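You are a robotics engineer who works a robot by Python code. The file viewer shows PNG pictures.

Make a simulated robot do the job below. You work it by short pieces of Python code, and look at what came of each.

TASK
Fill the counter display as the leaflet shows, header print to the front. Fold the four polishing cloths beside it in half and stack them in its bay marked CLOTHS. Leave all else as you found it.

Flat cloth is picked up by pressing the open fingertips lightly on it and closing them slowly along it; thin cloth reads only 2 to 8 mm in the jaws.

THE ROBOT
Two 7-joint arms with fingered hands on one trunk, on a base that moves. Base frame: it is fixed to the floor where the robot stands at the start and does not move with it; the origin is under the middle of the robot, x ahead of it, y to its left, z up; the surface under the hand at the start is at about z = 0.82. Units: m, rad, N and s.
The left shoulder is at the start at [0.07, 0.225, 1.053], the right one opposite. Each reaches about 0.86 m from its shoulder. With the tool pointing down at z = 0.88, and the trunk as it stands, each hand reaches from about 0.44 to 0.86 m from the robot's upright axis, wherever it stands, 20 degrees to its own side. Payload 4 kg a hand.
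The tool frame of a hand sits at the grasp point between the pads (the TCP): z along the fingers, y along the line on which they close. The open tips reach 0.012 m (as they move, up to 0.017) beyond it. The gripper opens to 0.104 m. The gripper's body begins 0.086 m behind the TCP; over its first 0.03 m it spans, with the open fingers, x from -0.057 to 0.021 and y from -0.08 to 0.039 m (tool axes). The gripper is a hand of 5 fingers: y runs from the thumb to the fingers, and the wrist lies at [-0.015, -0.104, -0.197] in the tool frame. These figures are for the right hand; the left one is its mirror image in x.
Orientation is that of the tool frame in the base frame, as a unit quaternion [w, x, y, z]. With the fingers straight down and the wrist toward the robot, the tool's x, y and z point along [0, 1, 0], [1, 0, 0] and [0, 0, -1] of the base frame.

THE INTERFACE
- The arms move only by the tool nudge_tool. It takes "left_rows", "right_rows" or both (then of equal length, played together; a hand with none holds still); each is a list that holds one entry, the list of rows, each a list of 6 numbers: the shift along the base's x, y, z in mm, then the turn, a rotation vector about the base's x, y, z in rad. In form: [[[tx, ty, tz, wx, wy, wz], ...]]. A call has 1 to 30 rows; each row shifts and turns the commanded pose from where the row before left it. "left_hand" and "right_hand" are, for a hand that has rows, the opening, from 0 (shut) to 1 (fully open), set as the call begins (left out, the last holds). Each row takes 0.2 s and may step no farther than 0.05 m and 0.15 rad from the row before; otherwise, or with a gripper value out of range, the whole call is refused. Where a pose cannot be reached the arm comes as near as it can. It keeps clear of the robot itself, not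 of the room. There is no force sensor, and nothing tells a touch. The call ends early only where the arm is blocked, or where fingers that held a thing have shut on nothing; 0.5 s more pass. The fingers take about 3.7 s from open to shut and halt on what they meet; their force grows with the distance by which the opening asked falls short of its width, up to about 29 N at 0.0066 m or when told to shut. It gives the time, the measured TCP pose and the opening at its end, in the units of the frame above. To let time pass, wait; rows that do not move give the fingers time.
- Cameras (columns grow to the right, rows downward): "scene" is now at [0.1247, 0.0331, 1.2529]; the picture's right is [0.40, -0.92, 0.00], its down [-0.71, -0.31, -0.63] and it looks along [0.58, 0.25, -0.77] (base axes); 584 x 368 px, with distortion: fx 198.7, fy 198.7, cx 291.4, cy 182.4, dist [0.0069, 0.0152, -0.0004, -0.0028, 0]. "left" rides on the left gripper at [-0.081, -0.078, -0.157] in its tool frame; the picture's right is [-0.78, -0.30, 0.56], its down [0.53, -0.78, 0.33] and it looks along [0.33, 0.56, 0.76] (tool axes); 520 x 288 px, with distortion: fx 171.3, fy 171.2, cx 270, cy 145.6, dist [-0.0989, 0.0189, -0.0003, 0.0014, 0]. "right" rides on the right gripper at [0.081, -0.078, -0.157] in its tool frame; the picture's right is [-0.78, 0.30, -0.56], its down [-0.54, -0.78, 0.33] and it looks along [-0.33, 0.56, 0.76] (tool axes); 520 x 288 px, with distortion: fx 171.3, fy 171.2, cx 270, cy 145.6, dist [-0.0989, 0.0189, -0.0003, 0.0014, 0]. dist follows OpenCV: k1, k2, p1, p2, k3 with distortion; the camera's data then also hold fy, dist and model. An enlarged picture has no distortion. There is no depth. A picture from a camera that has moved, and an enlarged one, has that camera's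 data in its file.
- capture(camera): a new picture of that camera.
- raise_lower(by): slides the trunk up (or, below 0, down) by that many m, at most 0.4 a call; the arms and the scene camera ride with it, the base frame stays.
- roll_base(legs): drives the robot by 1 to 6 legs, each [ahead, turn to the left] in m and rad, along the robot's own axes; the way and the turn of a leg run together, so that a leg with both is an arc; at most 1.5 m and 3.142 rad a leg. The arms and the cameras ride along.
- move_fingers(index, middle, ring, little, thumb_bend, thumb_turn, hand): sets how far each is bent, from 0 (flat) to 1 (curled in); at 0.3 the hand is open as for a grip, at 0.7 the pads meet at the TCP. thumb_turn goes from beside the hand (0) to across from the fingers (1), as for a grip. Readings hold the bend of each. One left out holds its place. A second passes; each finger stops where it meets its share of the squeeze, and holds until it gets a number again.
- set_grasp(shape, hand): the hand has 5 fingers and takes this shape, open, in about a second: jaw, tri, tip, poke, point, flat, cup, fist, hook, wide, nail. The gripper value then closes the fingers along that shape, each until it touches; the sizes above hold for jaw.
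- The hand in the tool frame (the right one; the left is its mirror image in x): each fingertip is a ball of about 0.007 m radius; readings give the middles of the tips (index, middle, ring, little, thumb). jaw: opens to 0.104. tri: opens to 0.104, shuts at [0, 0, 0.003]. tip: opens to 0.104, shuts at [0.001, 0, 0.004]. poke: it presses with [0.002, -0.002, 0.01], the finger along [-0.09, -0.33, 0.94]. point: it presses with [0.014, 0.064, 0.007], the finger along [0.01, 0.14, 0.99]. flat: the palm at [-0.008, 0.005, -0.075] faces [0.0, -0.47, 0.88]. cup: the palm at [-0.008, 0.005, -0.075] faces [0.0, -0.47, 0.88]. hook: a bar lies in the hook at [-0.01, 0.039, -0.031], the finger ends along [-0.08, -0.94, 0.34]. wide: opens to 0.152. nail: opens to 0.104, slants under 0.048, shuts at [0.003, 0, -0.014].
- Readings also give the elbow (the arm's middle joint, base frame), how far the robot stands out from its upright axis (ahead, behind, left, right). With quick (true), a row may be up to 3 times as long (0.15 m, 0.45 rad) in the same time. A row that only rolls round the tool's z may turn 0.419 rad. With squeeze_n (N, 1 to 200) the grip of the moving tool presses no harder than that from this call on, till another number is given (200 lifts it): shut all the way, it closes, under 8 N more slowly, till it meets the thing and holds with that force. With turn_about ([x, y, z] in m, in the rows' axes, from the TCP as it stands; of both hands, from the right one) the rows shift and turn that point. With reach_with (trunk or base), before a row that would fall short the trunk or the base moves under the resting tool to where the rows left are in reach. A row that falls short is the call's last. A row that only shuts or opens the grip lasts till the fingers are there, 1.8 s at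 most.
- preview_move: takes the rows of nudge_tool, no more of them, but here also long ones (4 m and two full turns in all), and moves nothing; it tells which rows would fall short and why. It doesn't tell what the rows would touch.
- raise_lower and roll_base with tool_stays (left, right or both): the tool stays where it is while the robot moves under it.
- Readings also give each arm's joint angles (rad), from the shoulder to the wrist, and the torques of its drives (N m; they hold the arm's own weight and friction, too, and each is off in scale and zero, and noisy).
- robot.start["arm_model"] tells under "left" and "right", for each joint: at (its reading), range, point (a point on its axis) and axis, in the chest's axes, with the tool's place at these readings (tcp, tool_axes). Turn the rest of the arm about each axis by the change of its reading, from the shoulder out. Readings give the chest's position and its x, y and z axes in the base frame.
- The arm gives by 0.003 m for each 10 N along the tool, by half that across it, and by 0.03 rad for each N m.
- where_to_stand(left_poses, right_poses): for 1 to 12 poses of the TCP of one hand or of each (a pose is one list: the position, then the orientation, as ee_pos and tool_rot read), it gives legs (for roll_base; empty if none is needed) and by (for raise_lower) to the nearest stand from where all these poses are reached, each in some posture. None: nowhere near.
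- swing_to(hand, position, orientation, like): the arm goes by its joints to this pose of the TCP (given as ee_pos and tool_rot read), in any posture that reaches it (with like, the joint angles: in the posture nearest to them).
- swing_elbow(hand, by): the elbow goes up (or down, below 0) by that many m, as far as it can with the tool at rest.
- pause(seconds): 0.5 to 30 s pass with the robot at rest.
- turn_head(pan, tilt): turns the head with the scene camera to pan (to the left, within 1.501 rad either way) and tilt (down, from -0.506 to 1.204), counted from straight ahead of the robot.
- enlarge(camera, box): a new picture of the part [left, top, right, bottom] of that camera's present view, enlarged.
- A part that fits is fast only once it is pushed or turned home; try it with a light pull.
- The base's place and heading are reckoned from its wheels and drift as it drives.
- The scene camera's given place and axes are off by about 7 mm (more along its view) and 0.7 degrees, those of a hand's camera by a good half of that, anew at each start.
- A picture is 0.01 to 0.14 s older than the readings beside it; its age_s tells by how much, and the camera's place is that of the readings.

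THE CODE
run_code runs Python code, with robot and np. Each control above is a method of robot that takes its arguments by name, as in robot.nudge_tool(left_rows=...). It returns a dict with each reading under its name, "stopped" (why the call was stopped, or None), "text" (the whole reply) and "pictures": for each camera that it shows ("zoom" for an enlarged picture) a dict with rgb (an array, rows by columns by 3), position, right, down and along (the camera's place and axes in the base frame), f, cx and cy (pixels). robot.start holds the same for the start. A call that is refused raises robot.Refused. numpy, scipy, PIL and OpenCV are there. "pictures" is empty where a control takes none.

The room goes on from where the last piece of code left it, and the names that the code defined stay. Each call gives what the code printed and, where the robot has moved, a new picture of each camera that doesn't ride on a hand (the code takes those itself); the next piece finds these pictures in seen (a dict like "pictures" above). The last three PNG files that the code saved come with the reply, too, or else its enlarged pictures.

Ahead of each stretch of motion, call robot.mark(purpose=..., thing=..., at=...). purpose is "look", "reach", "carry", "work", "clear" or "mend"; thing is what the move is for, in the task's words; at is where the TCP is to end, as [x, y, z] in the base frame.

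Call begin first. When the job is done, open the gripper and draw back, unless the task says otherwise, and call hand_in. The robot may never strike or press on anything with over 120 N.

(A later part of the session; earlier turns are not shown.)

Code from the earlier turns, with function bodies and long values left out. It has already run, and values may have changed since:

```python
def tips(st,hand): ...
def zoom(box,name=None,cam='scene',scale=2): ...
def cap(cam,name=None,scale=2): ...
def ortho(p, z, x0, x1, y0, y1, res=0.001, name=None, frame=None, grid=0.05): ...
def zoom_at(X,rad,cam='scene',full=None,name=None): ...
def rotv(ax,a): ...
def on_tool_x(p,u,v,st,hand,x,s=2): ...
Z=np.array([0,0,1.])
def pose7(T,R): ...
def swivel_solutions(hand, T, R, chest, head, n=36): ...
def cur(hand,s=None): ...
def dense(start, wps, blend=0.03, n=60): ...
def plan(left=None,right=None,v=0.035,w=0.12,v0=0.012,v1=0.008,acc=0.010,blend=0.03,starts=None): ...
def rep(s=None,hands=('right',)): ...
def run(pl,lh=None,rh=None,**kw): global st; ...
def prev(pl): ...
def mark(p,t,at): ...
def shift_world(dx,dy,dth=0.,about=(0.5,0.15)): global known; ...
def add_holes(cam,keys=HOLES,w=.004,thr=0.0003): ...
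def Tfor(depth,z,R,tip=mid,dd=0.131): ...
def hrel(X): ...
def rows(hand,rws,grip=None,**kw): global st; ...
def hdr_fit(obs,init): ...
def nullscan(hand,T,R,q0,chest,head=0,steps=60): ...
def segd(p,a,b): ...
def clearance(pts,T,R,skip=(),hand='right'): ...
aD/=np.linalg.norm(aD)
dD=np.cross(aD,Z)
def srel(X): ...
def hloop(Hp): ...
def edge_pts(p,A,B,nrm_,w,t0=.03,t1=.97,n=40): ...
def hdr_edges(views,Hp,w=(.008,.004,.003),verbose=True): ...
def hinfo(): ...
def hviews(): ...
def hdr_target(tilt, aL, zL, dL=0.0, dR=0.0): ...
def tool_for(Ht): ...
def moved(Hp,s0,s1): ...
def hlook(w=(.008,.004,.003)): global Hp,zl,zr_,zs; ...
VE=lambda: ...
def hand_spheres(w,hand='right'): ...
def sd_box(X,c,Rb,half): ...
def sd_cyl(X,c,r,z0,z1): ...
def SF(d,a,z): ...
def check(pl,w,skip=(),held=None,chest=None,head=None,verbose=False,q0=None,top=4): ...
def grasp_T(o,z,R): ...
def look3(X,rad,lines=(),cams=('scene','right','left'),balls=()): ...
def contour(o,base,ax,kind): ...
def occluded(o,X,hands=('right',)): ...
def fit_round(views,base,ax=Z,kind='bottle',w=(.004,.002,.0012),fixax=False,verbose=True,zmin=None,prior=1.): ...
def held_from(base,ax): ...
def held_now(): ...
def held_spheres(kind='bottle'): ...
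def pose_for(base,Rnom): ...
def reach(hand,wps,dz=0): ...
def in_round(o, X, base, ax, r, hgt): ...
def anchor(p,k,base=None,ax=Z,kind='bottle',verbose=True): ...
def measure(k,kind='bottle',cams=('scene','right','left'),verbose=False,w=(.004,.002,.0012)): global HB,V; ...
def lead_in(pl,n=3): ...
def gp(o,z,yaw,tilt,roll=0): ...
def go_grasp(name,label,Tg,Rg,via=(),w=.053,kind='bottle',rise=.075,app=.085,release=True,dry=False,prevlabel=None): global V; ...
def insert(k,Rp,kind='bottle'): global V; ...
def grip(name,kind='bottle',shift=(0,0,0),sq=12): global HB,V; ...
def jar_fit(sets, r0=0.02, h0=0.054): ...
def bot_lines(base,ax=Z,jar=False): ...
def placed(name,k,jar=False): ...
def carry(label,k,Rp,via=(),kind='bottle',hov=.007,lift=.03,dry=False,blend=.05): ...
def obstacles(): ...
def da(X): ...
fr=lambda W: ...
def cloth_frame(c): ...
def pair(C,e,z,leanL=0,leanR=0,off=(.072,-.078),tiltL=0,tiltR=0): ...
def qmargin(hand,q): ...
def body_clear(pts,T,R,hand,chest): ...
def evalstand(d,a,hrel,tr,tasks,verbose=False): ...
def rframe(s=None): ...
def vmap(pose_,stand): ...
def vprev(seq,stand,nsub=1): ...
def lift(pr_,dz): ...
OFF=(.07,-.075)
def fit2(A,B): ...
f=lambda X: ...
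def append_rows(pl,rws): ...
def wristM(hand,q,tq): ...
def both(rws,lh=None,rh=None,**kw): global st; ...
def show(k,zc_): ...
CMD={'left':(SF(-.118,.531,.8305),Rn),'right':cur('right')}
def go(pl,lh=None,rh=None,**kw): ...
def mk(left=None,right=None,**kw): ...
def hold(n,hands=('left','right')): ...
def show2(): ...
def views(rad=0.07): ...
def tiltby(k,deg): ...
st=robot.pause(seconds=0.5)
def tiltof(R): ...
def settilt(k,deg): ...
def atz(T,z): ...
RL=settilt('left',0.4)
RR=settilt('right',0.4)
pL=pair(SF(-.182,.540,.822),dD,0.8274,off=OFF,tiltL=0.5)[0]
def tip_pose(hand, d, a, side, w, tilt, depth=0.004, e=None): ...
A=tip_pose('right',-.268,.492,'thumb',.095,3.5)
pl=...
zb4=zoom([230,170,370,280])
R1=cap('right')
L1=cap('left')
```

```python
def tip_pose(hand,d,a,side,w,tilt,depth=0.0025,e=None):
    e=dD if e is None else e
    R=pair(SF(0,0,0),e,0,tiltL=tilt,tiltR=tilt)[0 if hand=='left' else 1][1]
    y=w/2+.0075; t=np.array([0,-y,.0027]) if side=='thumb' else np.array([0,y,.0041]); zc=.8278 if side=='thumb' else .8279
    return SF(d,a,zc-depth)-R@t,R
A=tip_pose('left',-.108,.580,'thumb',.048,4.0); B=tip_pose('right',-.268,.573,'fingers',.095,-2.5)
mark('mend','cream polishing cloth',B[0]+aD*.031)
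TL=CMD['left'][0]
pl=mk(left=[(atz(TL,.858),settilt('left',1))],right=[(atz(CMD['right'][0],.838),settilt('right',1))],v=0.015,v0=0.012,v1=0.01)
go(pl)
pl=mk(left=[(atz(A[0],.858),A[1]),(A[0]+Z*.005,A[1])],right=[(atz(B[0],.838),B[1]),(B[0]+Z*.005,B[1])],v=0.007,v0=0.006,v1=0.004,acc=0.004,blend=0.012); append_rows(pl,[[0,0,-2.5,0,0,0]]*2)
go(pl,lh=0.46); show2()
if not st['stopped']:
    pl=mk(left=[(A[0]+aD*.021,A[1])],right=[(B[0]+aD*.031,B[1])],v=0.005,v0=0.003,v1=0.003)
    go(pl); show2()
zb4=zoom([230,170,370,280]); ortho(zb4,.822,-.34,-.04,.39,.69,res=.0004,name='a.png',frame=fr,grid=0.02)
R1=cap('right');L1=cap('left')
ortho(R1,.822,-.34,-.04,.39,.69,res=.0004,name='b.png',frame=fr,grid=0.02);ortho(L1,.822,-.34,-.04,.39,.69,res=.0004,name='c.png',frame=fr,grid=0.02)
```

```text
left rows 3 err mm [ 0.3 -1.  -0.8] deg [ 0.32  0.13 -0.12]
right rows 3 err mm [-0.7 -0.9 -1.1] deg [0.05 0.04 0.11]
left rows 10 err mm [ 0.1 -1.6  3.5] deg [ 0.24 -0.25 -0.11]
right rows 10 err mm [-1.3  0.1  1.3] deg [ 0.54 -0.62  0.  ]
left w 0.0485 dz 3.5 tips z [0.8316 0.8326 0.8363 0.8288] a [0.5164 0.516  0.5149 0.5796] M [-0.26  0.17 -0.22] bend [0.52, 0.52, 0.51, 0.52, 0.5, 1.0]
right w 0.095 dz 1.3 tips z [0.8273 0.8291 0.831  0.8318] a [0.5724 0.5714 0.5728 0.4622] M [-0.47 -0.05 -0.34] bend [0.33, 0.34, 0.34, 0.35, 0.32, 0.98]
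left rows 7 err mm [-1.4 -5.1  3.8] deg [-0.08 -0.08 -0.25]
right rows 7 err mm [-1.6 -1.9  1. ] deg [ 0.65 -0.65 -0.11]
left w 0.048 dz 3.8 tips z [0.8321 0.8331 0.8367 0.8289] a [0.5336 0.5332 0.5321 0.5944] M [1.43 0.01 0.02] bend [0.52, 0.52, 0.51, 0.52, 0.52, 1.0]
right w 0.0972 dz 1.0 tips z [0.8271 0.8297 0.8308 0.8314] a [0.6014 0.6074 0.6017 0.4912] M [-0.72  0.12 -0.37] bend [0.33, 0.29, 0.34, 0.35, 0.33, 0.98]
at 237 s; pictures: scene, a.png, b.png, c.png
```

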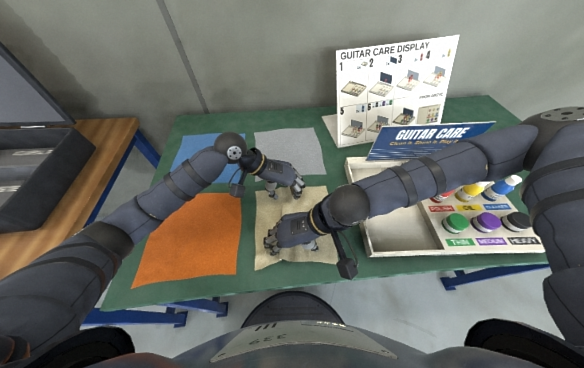

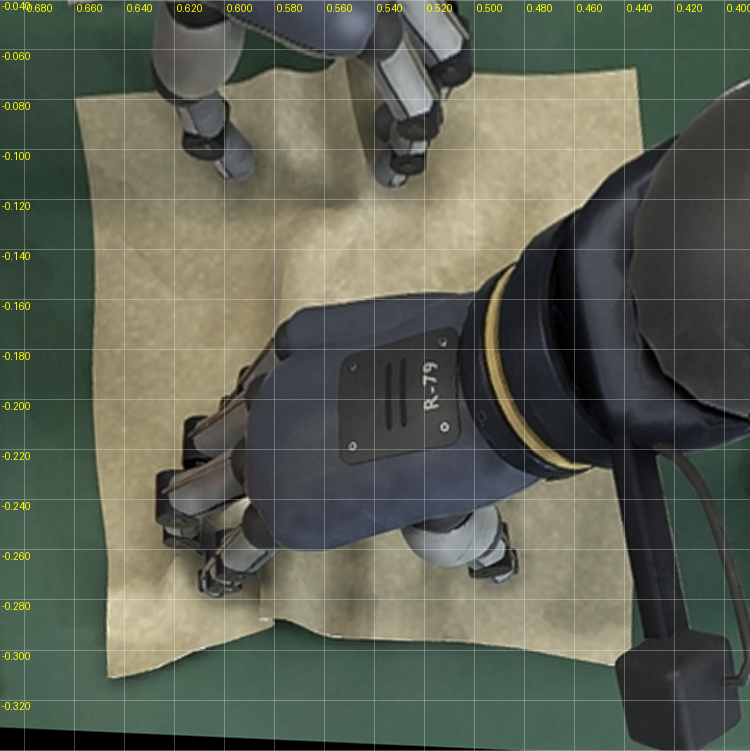

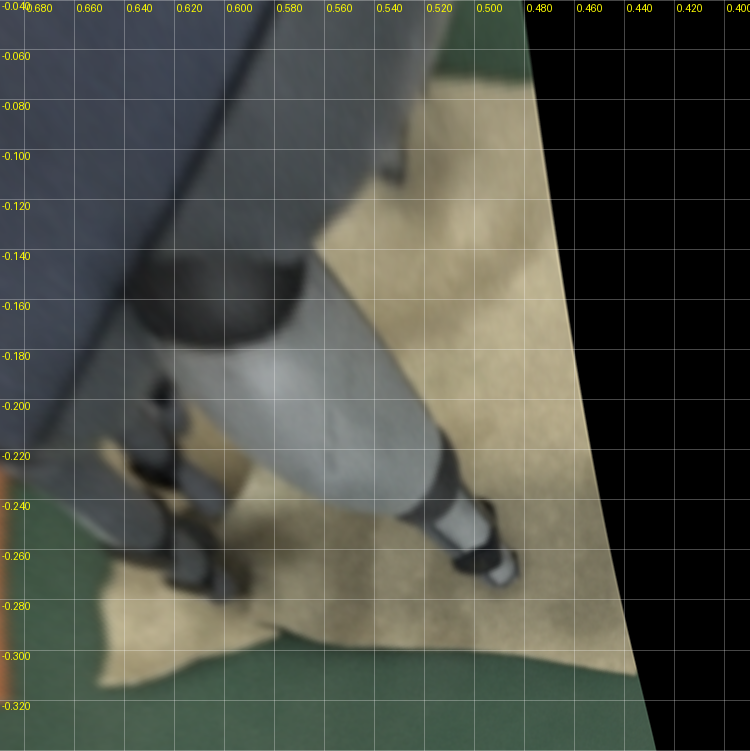

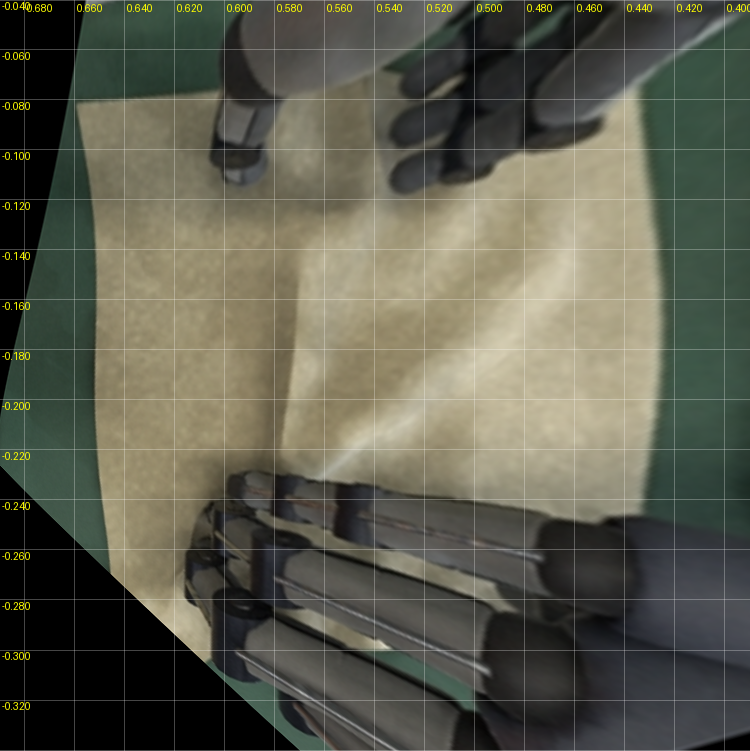

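```python
A=tip_pose('left',-.108,.528,'fingers',.048,-3.0,depth=0.002); B=tip_pose('right',-.268,.488,'thumb',.095,6.0,depth=0.0025)
mark('mend','cream polishing cloth',B[0]-aD*.027)
pl=mk(left=[(atz(CMD['left'][0]-aD*.004,.837),settilt('left',1)),A],right=[(atz(CMD['right'][0],.838),settilt('right',3)),B],v=0.005,v0=0.005,v1=0.003,w=0.05,blend=0.002)
go(pl); show2()
if not st['stopped']:
    pl=mk(left=[(A[0]-aD*.011,A[1])],right=[(B[0]-aD*.027,B[1])],v=0.005,v0=0.003,v1=0.003)
    go(pl); show2()
def tops():
    global zb4,R1,L1
    zb4=zoom([230,170,370,280]); ortho(zb4,.822,-.34,-.04,.39,.69,res=.0004,name='a.png',frame=fr,grid=0.02)
    R1=cap('right');L1=cap('left')
    ortho(R1,.822,-.34,-.04,.39,.69,res=.0004,name='b.png',frame=fr,grid=0.02);ortho(L1,.822,-.34,-.04,.39,.69,res=.0004,name='c.png',frame=fr,grid=0.02)
tops()
```

```text
left rows 4 err mm [0.5 0.  1.7] deg [ 0.05  0.15 -0.  ]
right rows 4 err mm [-1.   0.3  1.8] deg [-0.32 -0.1  -0.15]
left w 0.0475 dz 1.7 tips z [0.8285 0.8289 0.8319 0.8315] a [0.5305 0.5295 0.5271 0.5915] M [-0.76  0.21 -0.23] bend [0.54, 0.53, 0.51, 0.52, 0.51, 1.0]
right w 0.095 dz 1.8 tips z [0.8368 0.8365 0.8411 0.8273] a [0.5971 0.5979 0.5969 0.489 ] M [-0.14  0.05 -0.45] bend [0.33, 0.33, 0.34, 0.35, 0.33, 0.98]
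left rows 6 err mm [0.4 0.1 2.2] deg [-0.07  0.16 -0.  ]
right rows 6 err mm [-0.6  0.7  0.9] deg [-0.32 -0.1  -0.15]
left w 0.0487 dz 2.2 tips z [0.8284 0.828  0.8325 0.8319] a [0.5166 0.5168 0.5161 0.5805] M [-1.04  0.21 -0.25] bend [0.5, 0.51, 0.51, 0.52, 0.52, 1.0]
right w 0.0929 dz 0.9 tips z [0.8359 0.8356 0.8402 0.8274] a [0.5706 0.5714 0.5704 0.4582] M [-0.41  0.05 -0.51] bend [0.33, 0.33, 0.34, 0.35, 0.35, 0.98]
at 240 s; pictures: scene, a.png, b.png, c.png
```

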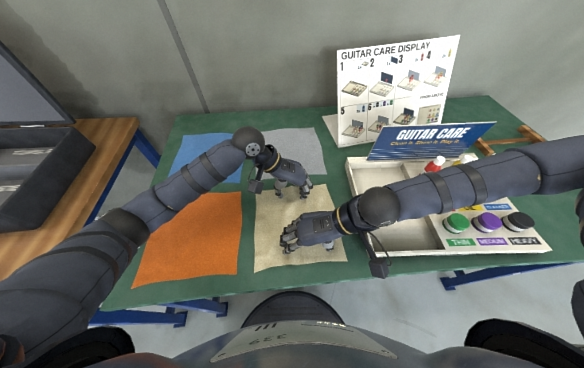

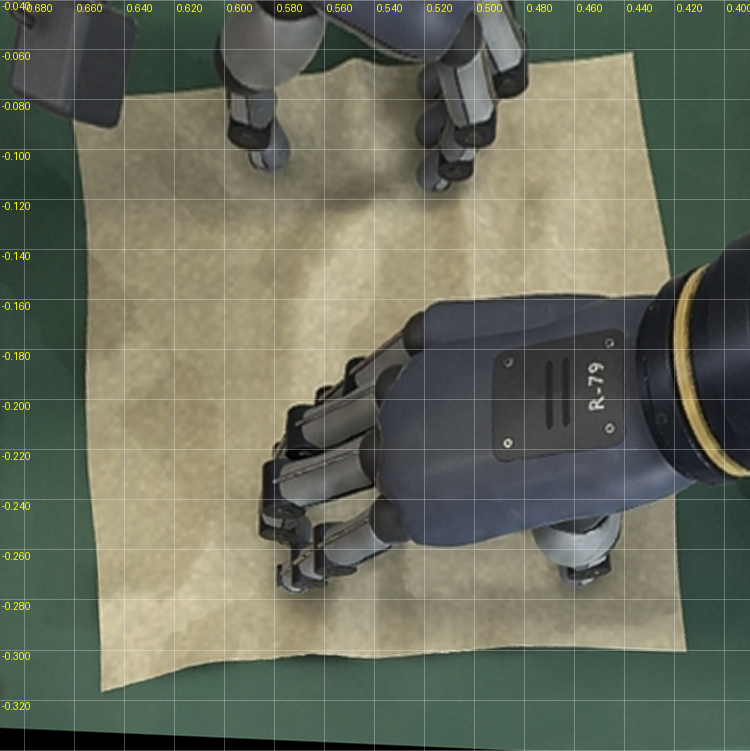

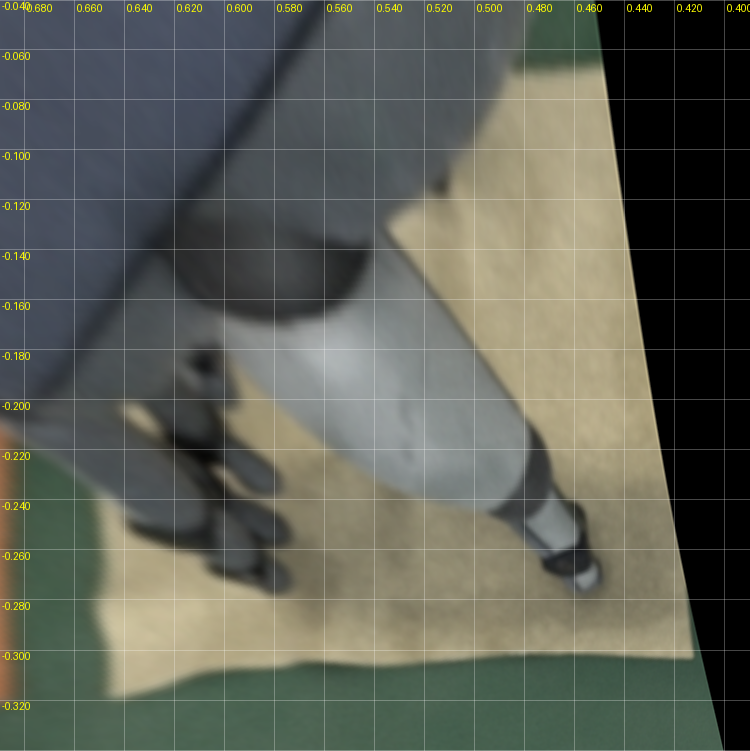

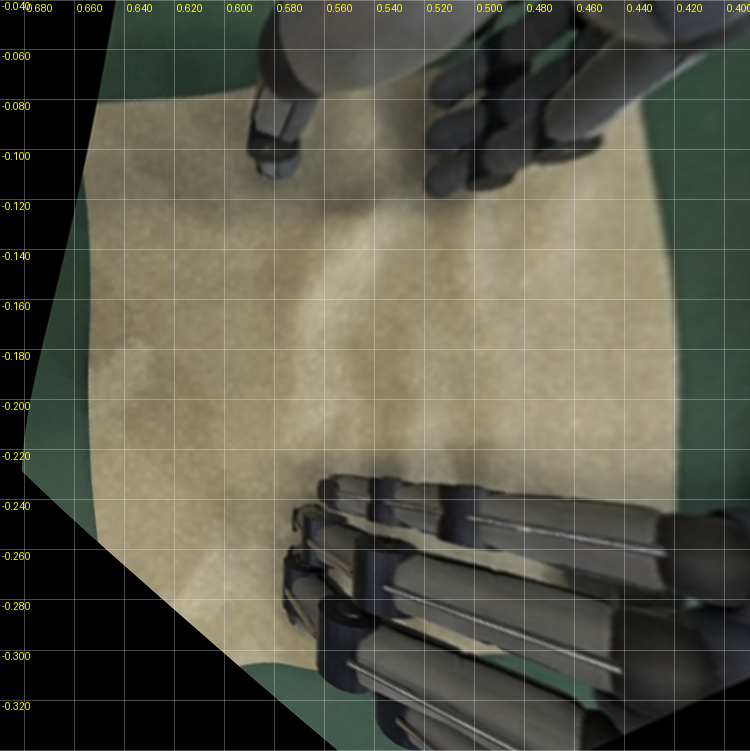

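```python
ec=rotv(Z,np.radians(3.5))@dD; Cc=SF(-.186,.540,.822)
pp=pair(Cc,ec,0.8283,off=(0.073,-0.078),tiltL=0.5,tiltR=0.7)
mark('reach','cream polishing cloth',pp[1][0])
pl=mk(left=[(atz(CMD['left'][0],.836),CMD['left'][1]),lift(pp,.010)[0],lift(pp,.005)[0]],right=[(atz(CMD['right'][0],.846),CMD['right'][1]),lift(pp,.016)[1],lift(pp,.005)[1]],v=0.006,v0=0.006,v1=0.004,blend=0.005)
append_rows(pl,[[0,0,-2.5,0,0,0]]*2)
go(pl,rh=0.46); show2()
mark('work','cream polishing cloth',pp[0][0])
def fing(hand,f,t):
    global st
    a={} if f is None else dict(index=f,middle=f,ring=f,little=f)
    if t is not None: a['thumb_bend']=t
    st=robot.move_fingers(hand=hand,**a)
    if st['stopped']: print('STOPPED',st['stopped'])
fing('left',0.60,0.60); print(st['time_s']); show2()
V=views(0.06); zb4=zoom([230,170,370,280]); ortho(zb4,.822,-.34,-.04,.39,.69,res=.0004,name='a.png',frame=fr,grid=0.02)
```

```text
left rows 9 err mm [ 0.2 -1.5  3.7] deg [-0.02 -0.41  0.09]
right rows 9 err mm [-0.8  0.1  3.8] deg [-0.04 -0.25  0.09]
left w 0.0487 dz 3.7 tips z [0.8286 0.827  0.8328 0.8292] a [0.512  0.5128 0.5124 0.5746] M [-0.13 -0.07 -0.06] bend [0.51, 0.51, 0.51, 0.52, 0.51, 1.0]
right w 0.0485 dz 3.8 tips z [0.8288 0.828  0.8332 0.829 ] a [0.5655 0.5678 0.5682 0.503 ] M [-0.06 -0.05 -0.4 ] bend [0.51, 0.51, 0.51, 0.52, 0.52, 1.0]
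243.4
left w 0.0091 dz 2.6 tips z [0.8279 0.8283 0.8314 0.8318] a [0.5277 0.5256 0.5237 0.5509] M [-0.86  0.1  -0.18] bend [0.64, 0.62, 0.6, 0.6, 0.62, 1.0]
right w 0.049 dz 3.5 tips z [0.8283 0.8274 0.8327 0.8289] a [0.566  0.5683 0.5688 0.5035] M [-0.27 -0.09 -0.48] bend [0.51, 0.51, 0.51, 0.52, 0.51, 1.0]
at 244 s; pictures: scene, b.png, c.png, a.png
```

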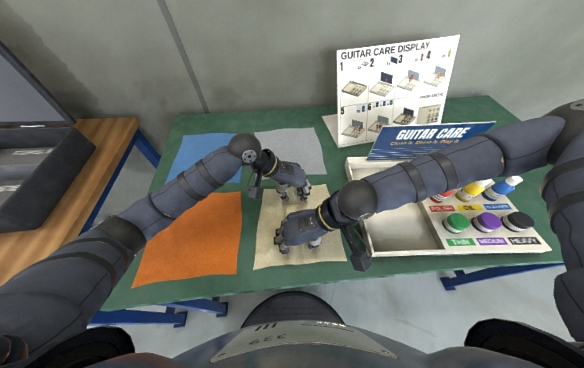

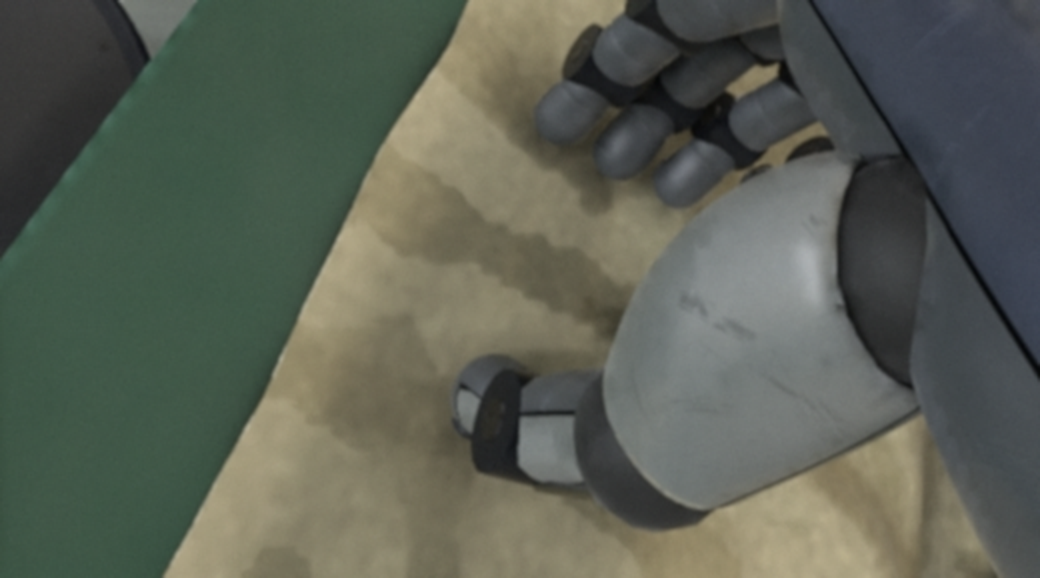

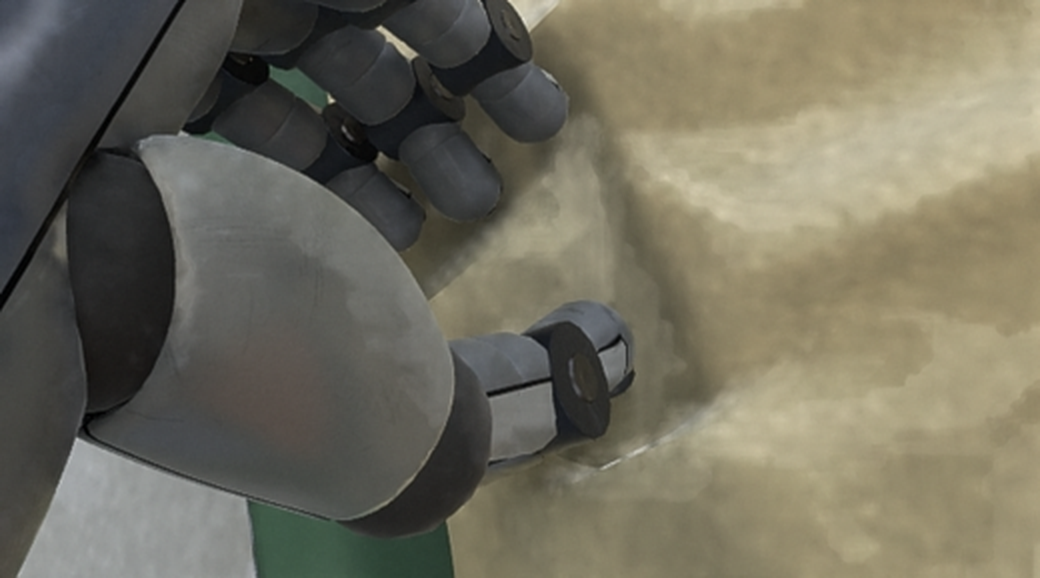

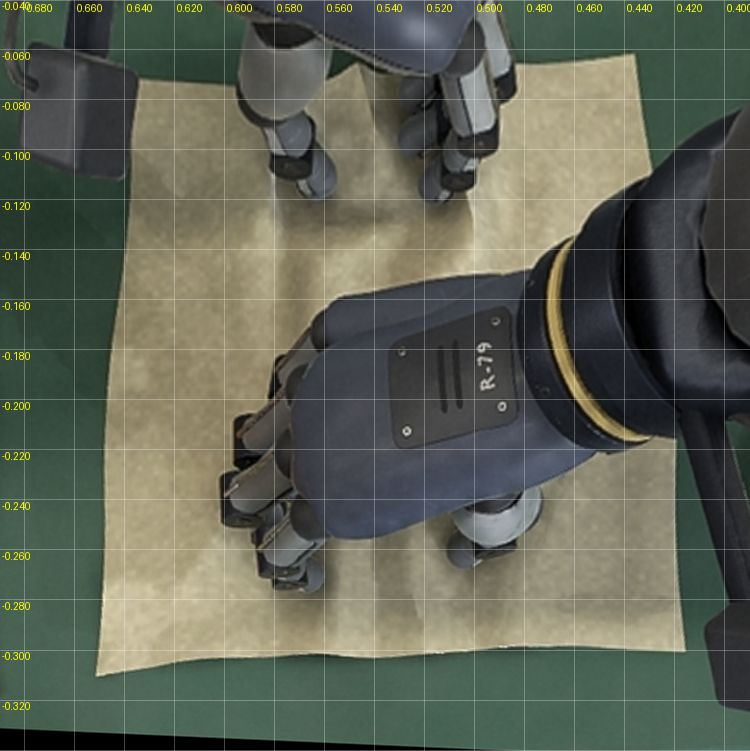

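```python
st=robot.pause(seconds=0.5); show2()
zs=zoom_at(cur('left')[0],0.03,'scene',name='a.png'); L1=cap('left','b.png'); zr=zoom_at(cur('left')[0],0.04,'right',name='c.png')
```

```text
left w 0.0317 dz 4.2 tips z [0.8283 0.8285 0.8329 0.8288] a [0.5171 0.5213 0.5211 0.5622] M [ 0.73  0.2  -0.22] bend [0.56, 0.6, 0.6, 0.6, 0.59, 1.0]
right w 0.0485 dz 3.6 tips z [0.8284 0.8276 0.8329 0.8289] a [0.5654 0.5677 0.5682 0.5029] M [-0.28 -0.06 -0.35] bend [0.51, 0.51, 0.51, 0.52, 0.51, 1.0]
at 245 s; pictures: scene, a.png, b.png, c.png
```

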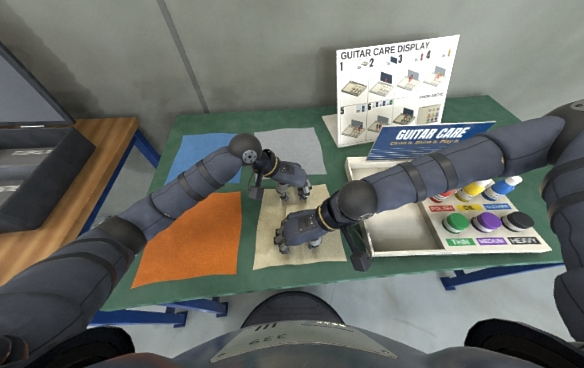

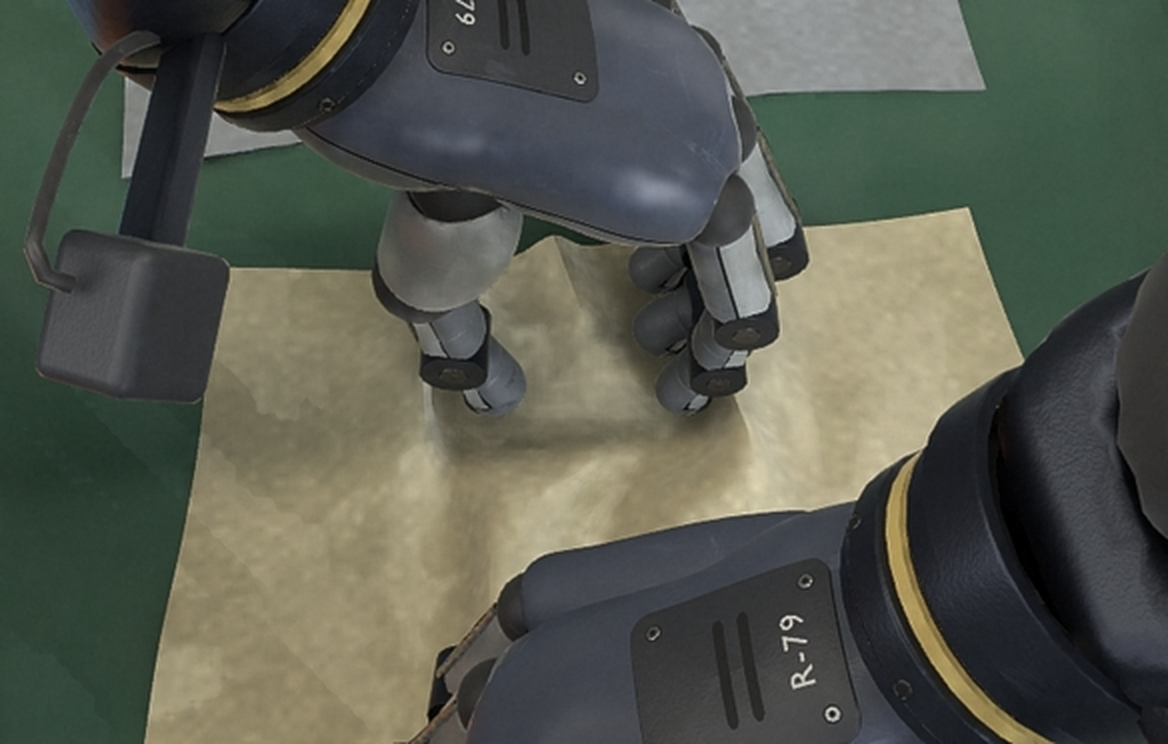

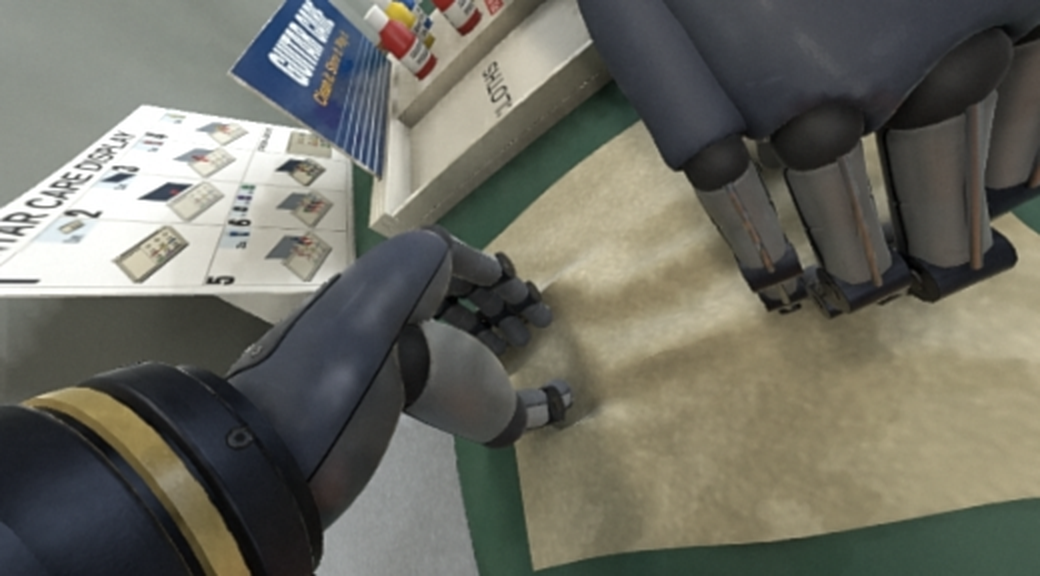

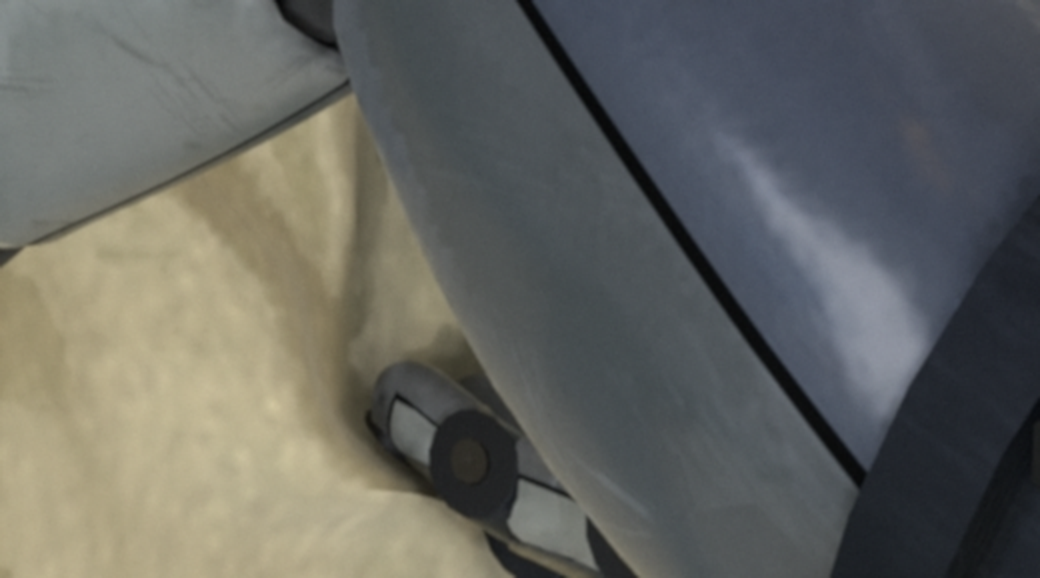

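```python
def rock(k,side,tilt,depth):
    T,R=CMD[k]; ft=np.array(st[k+'_fingertips']); t=ft[4] if side=='thumb' else (ft[0]+ft[1])/2
    X=T+R@t; X[2]=(.8287 if side=='thumb' else .8281)-depth; Rn=settilt(k,tilt); return X-Rn@t,Rn
A=rock('left','thumb',5.5,0.003); B=rock('right','fingers',-3.0,0.004)
lc=np.cross(Z,ec)
mark('work','cream polishing cloth',B[0]-lc*.036)
go(mk(left=[A],right=[B],v=0.004,v0=0.004,v1=0.004,w=0.045)); show2()
if not st['stopped']:
    go(mk(left=[(A[0]-lc*.034,A[1])],right=[(B[0]-lc*.036,B[1])],v=0.005,v0=0.003,v1=0.003)); show2()
V=views(0.06); zb4=zoom([230,170,370,280]); ortho(zb4,.822,-.34,-.04,.39,.69,res=.0004,name='a.png',frame=fr,grid=0.02)
```

```text
left rows 2 err mm [-0.8 -1.4  3.4] deg [0.2  0.16 0.18]
right rows 2 err mm [-1.1  0.7  2.9] deg [ 0.6  -0.61 -0.14]
left w 0.0259 dz 3.4 tips z [0.832  0.8321 0.8365 0.8286] a [0.5218 0.5233 0.5234 0.5626] M [ 0.3   0.5  -0.37] bend [0.59, 0.6, 0.6, 0.6, 0.62, 1.0]
right w 0.048 dz 2.9 tips z [0.8278 0.828  0.8324 0.8306] a [0.5661 0.567  0.5689 0.5043] M [ 0.2   0.04 -0.35] bend [0.52, 0.52, 0.51, 0.52, 0.51, 1.0]
left rows 8 err mm [0.9 3.1 4. ] deg [ 1.08 -0.18  0.43]
right rows 8 err mm [-0.7  3.7  3.1] deg [ 0.76 -0.28 -0.13]
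left w 0.0439 dz 4.0 tips z [0.8322 0.8324 0.8368 0.8286] a [0.4927 0.4943 0.4945 0.5521] M [-2.    0.85 -0.63] bend [0.59, 0.6, 0.6, 0.6, 0.47, 1.0]
right w 0.0504 dz 3.1 tips z [0.8277 0.8288 0.8324 0.8302] a [0.5382 0.5342 0.536  0.4707] M [ 0.84 -0.17 -0.31] bend [0.48, 0.52, 0.51, 0.52, 0.51, 1.0]
at 249 s; pictures: scene, b.png, c.png, a.png
```

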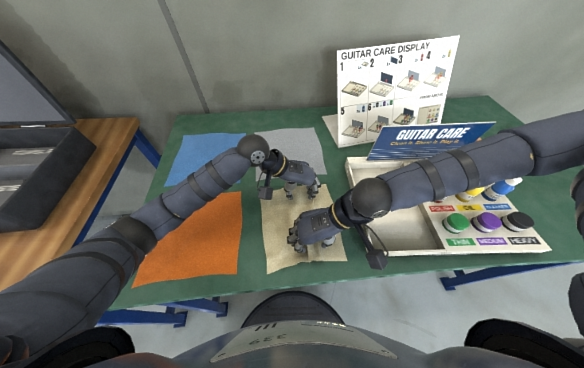

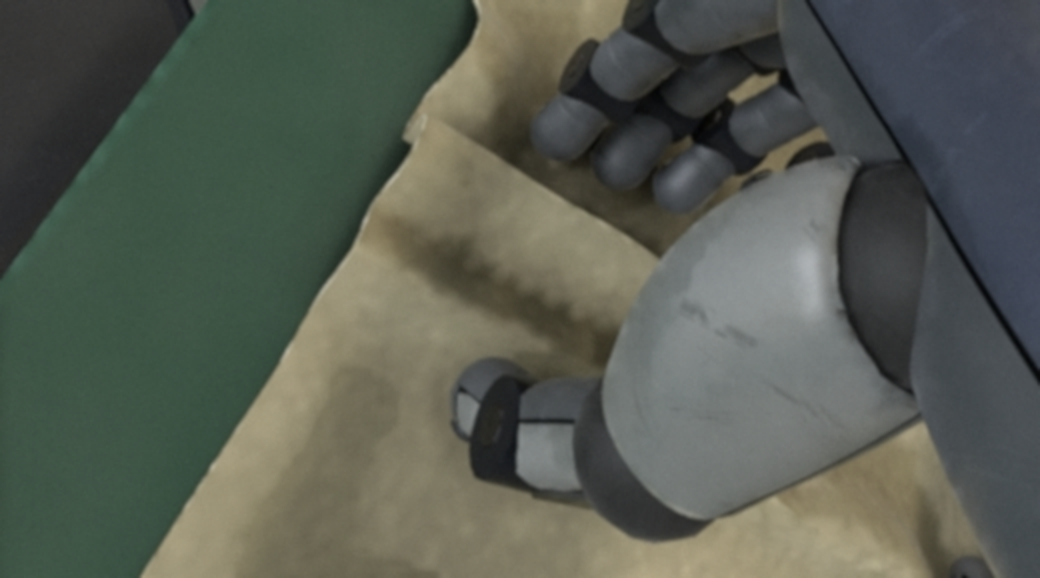

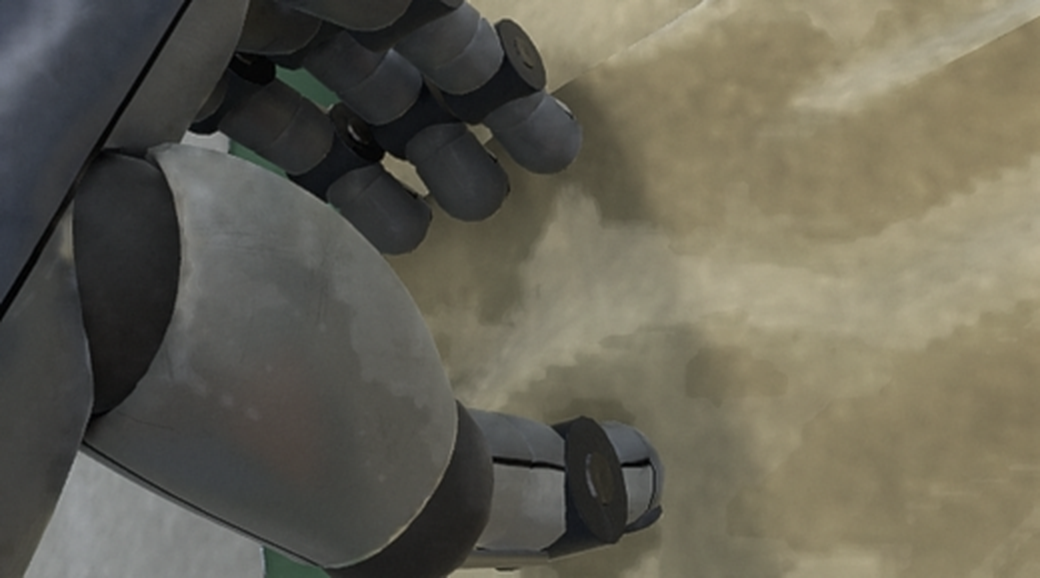

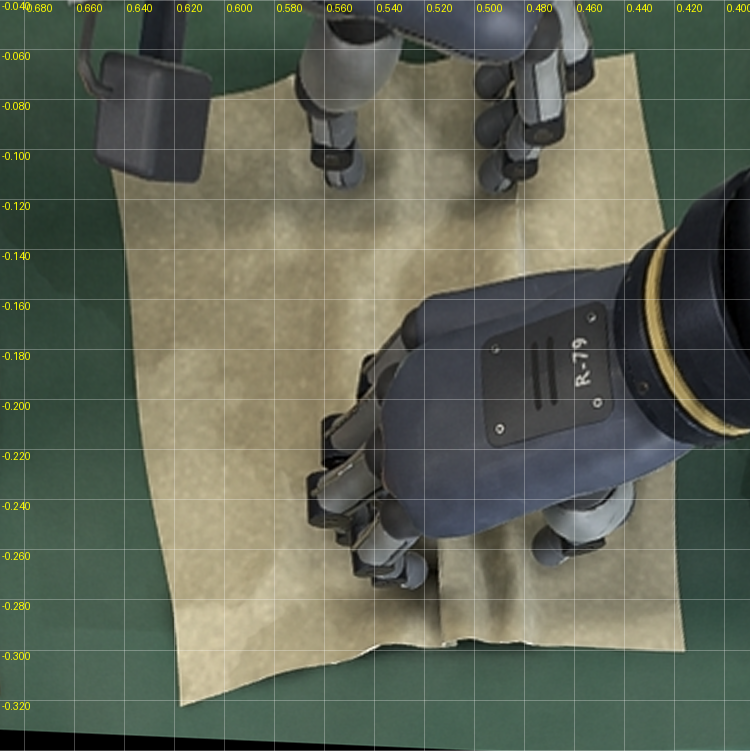

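```python
mark('mend','cream polishing cloth',SF(-.110,.531,.852))
RL=pair(Cc,ec,0.83,tiltL=0.8)[0][1]
go(mk(left=[(atz(CMD['left'][0]+aD*.003,.856),RL)],v=0.014,v0=0.01,v1=0.008))
st=robot.set_grasp(shape='tip',hand='left'); print(st['left_fingertips'],st['left_bend'],st['left_grip_width'])
pl=mk(left=[(SF(-.110,.531,.850),RL)],v=0.002,v0=0.002,v1=0.002); append_rows(pl,[[0]*6]*2)
go(pl,lh=0.46,squeeze_n=7); print(st['time_s'],st['left_fingertips'],st['left_bend']); show2()
V=views(0.06); zb4=zoom([230,170,370,280]); ortho(zb4,.822,-.34,-.04,.39,.69,res=.0004,name='a.png',frame=fr,grid=0.02)
L1=cap('left'); ortho(L1,.822,-.34,-.04,.39,.69,res=.0004,name='b.png',frame=fr,grid=0.02)
```

```text
left rows 2 err mm [ 0.4 -0.4 -1.7] deg [ 0.2  -0.14  0.21]
[[-0.0006, 0.0562, 0.0033], [0.0092, -0.0034, -0.0452], [0.025, -0.0075, -0.051], [0.0366, -0.0091, -0.0563], [0.0003, -0.0592, 0.0021]] [0.32, 0.91, 0.92, 0.93, 0.3, 0.97] 0.1008
left rows 12 err mm [ 0.8 -0.4 -1.4] deg [ 0.09 -0.12  0.21]
253.8 [[-0.0002, 0.0311, 0.0046], [0.0084, -0.0041, -0.0469], [0.025, -0.0077, -0.0551], [0.036, -0.0077, -0.0621], [0.0001, -0.0318, 0.0024]] [0.51, 0.93, 0.95, 0.96, 0.52, 1.0]
left w 0.048 dz -1.4 tips z [0.8444 0.8955 0.9036 0.8458] a [0.4998 0.5361 0.5408 0.5626] M [-1.12  0.06 -0.25] bend [0.51, 0.93, 0.95, 0.96, 0.52, 1.0]
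right w 0.0478 dz 2.8 tips z [0.8276 0.8272 0.8321 0.8299] a [0.5311 0.5329 0.5345 0.4692] M [ 0.85 -0.39 -0.13] bend [0.52, 0.52, 0.51, 0.52, 0.51, 1.0]
at 254 s; pictures: scene, c.png, a.png, b.png
```

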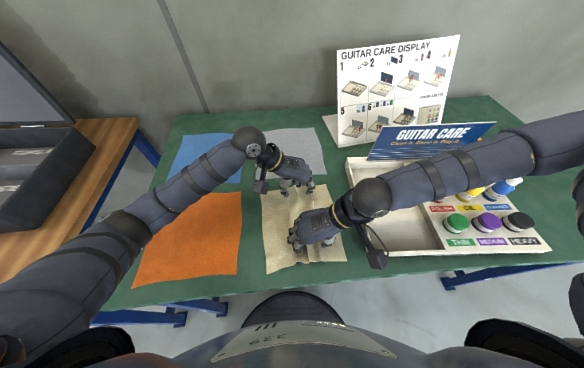

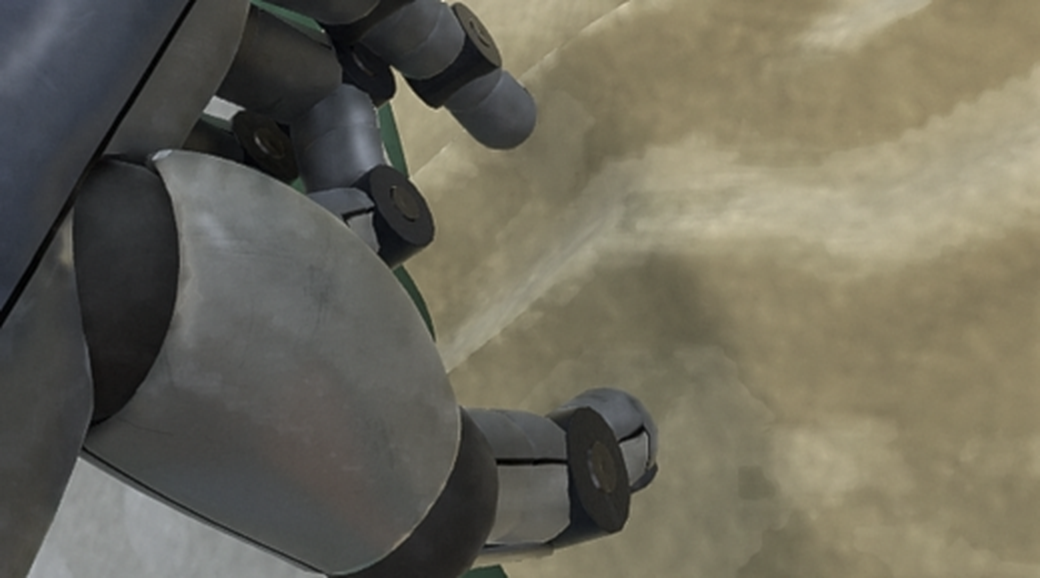

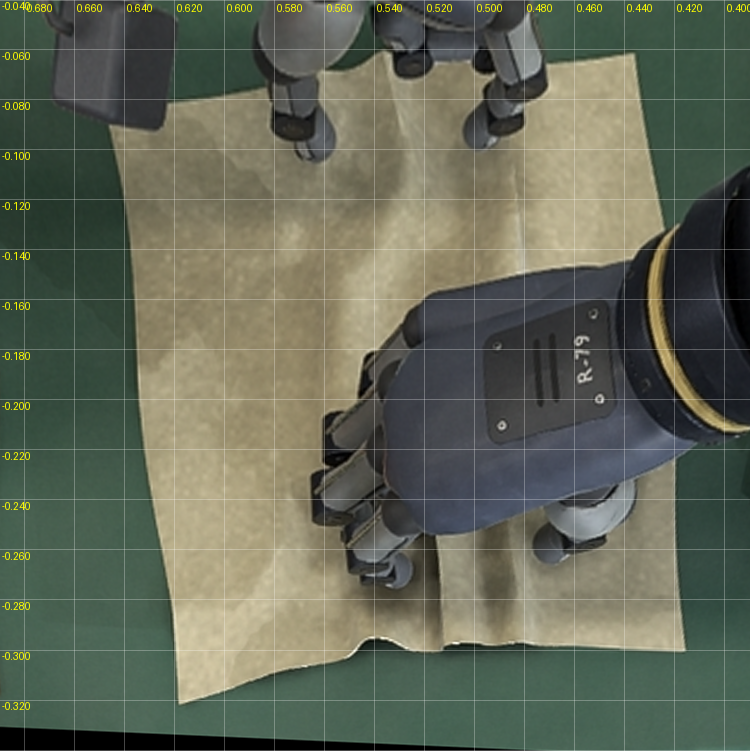

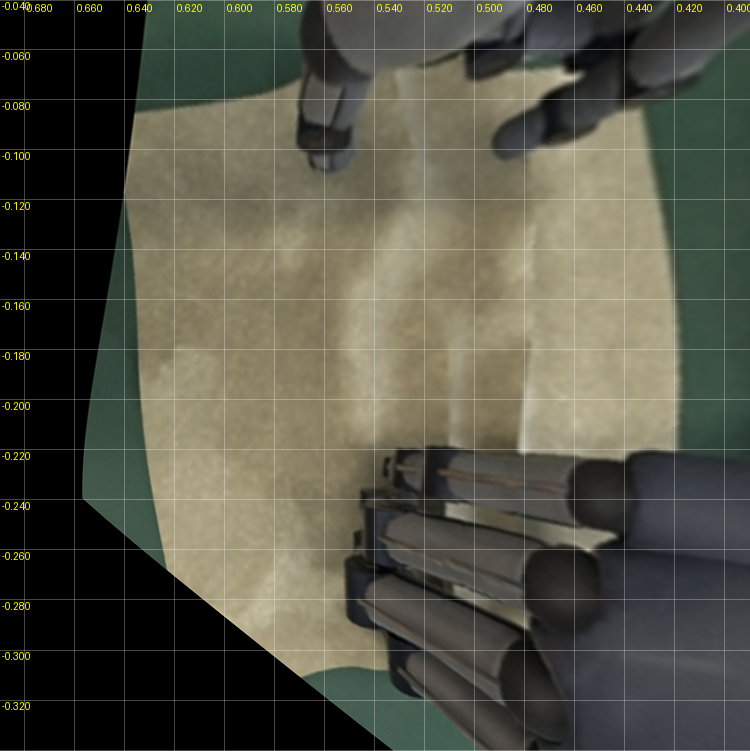

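```python
RL=pair(Cc,ec,0.83,tiltL=1.2)[0][1]; X=SF(-.110,.531,.8293)
mark('reach','cream polishing cloth',X)
pl=mk(left=[(X+Z*.005,RL)],v=0.008,v0=0.008,v1=0.004); append_rows(pl,[[0,0,-2.5,0,0,0]]*2)
go(pl)
def sh1(k):
    T,R=cur(k); print(st['time_s'],k,'w',st[k+'_grip_width'],'dz',round((T[2]-CMD[k][0][2])*1000,1),'z',np.round(tips(st,k)[[0,4],2],4),'a',np.round(da(tips(st,k))[[0,4],1],4),'M',np.round(wristM(k,st[k+'_joint angles'],st[k+'_joint torques']),2),'bend',st[k+'_bend'][0],st[k+'_bend'][4])
sh1('left')
mark('work','cream polishing cloth',X)
for i in range(6):
    pl=hold(0,('left',)); append_rows(pl,[[0,0,-0.02,0,0,0]])
    st=robot.nudge_tool(left_rows=[pl['left']['rows'].tolist()],squeeze_n=7,**({'left_hand':0.} if i==0 else {})); sh1('left')
    if st['stopped']: print(st['stopped']); CMD['left']=cur('left'); break
    if st['left_grip_width']<0.006: break
V=views(0.05); zb4=zoom([230,170,370,280]); ortho(zb4,.822,-.34,-.04,.39,.69,res=.0004,name='a.png',frame=fr,grid=0.02)
zs=zoom_at(cur('left')[0],0.03,'scene',name='b.png')
```

```text
left rows 5 err mm [ 0.6 -0.4  2.8] deg [ 0.12 -0.29  0.21]
255.3 left w 0.0482 dz 2.8 z [0.828  0.8291] a [0.4997 0.5625] M [-0.5   0.22 -0.25] bend 0.51 0.51
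257.4 left w 0.0223 dz 2.2 z [0.8308 0.8285] a [0.5313 0.5588] M [-1.48  0.22 -0.29] bend 0.72 0.55
258.1 left w 0.0098 dz 2.1 z [0.8305 0.8291] a [0.5346 0.5504] M [-1.18  0.37 -0.35] bend 0.73 0.59
258.9 left w 0.007 dz 1.9 z [0.831  0.8288] a [0.5389 0.5496] M [-1.62  0.48 -0.38] bend 0.73 0.62
259.3 left w 0.0067 dz 1.9 z [0.831  0.8288] a [0.5389 0.5496] M [-1.56  0.43 -0.44] bend 0.73 0.62
259.6 left w 0.0067 dz 1.9 z [0.831  0.8288] a [0.5389 0.5496] M [-1.49  0.42 -0.42] bend 0.73 0.62
259.9 left w 0.0067 dz 1.9 z [0.831  0.8288] a [0.5389 0.5496] M [-1.54  0.38 -0.41] bend 0.73 0.62
at 260 s; pictures: scene, c.png, a.png, b.png
```

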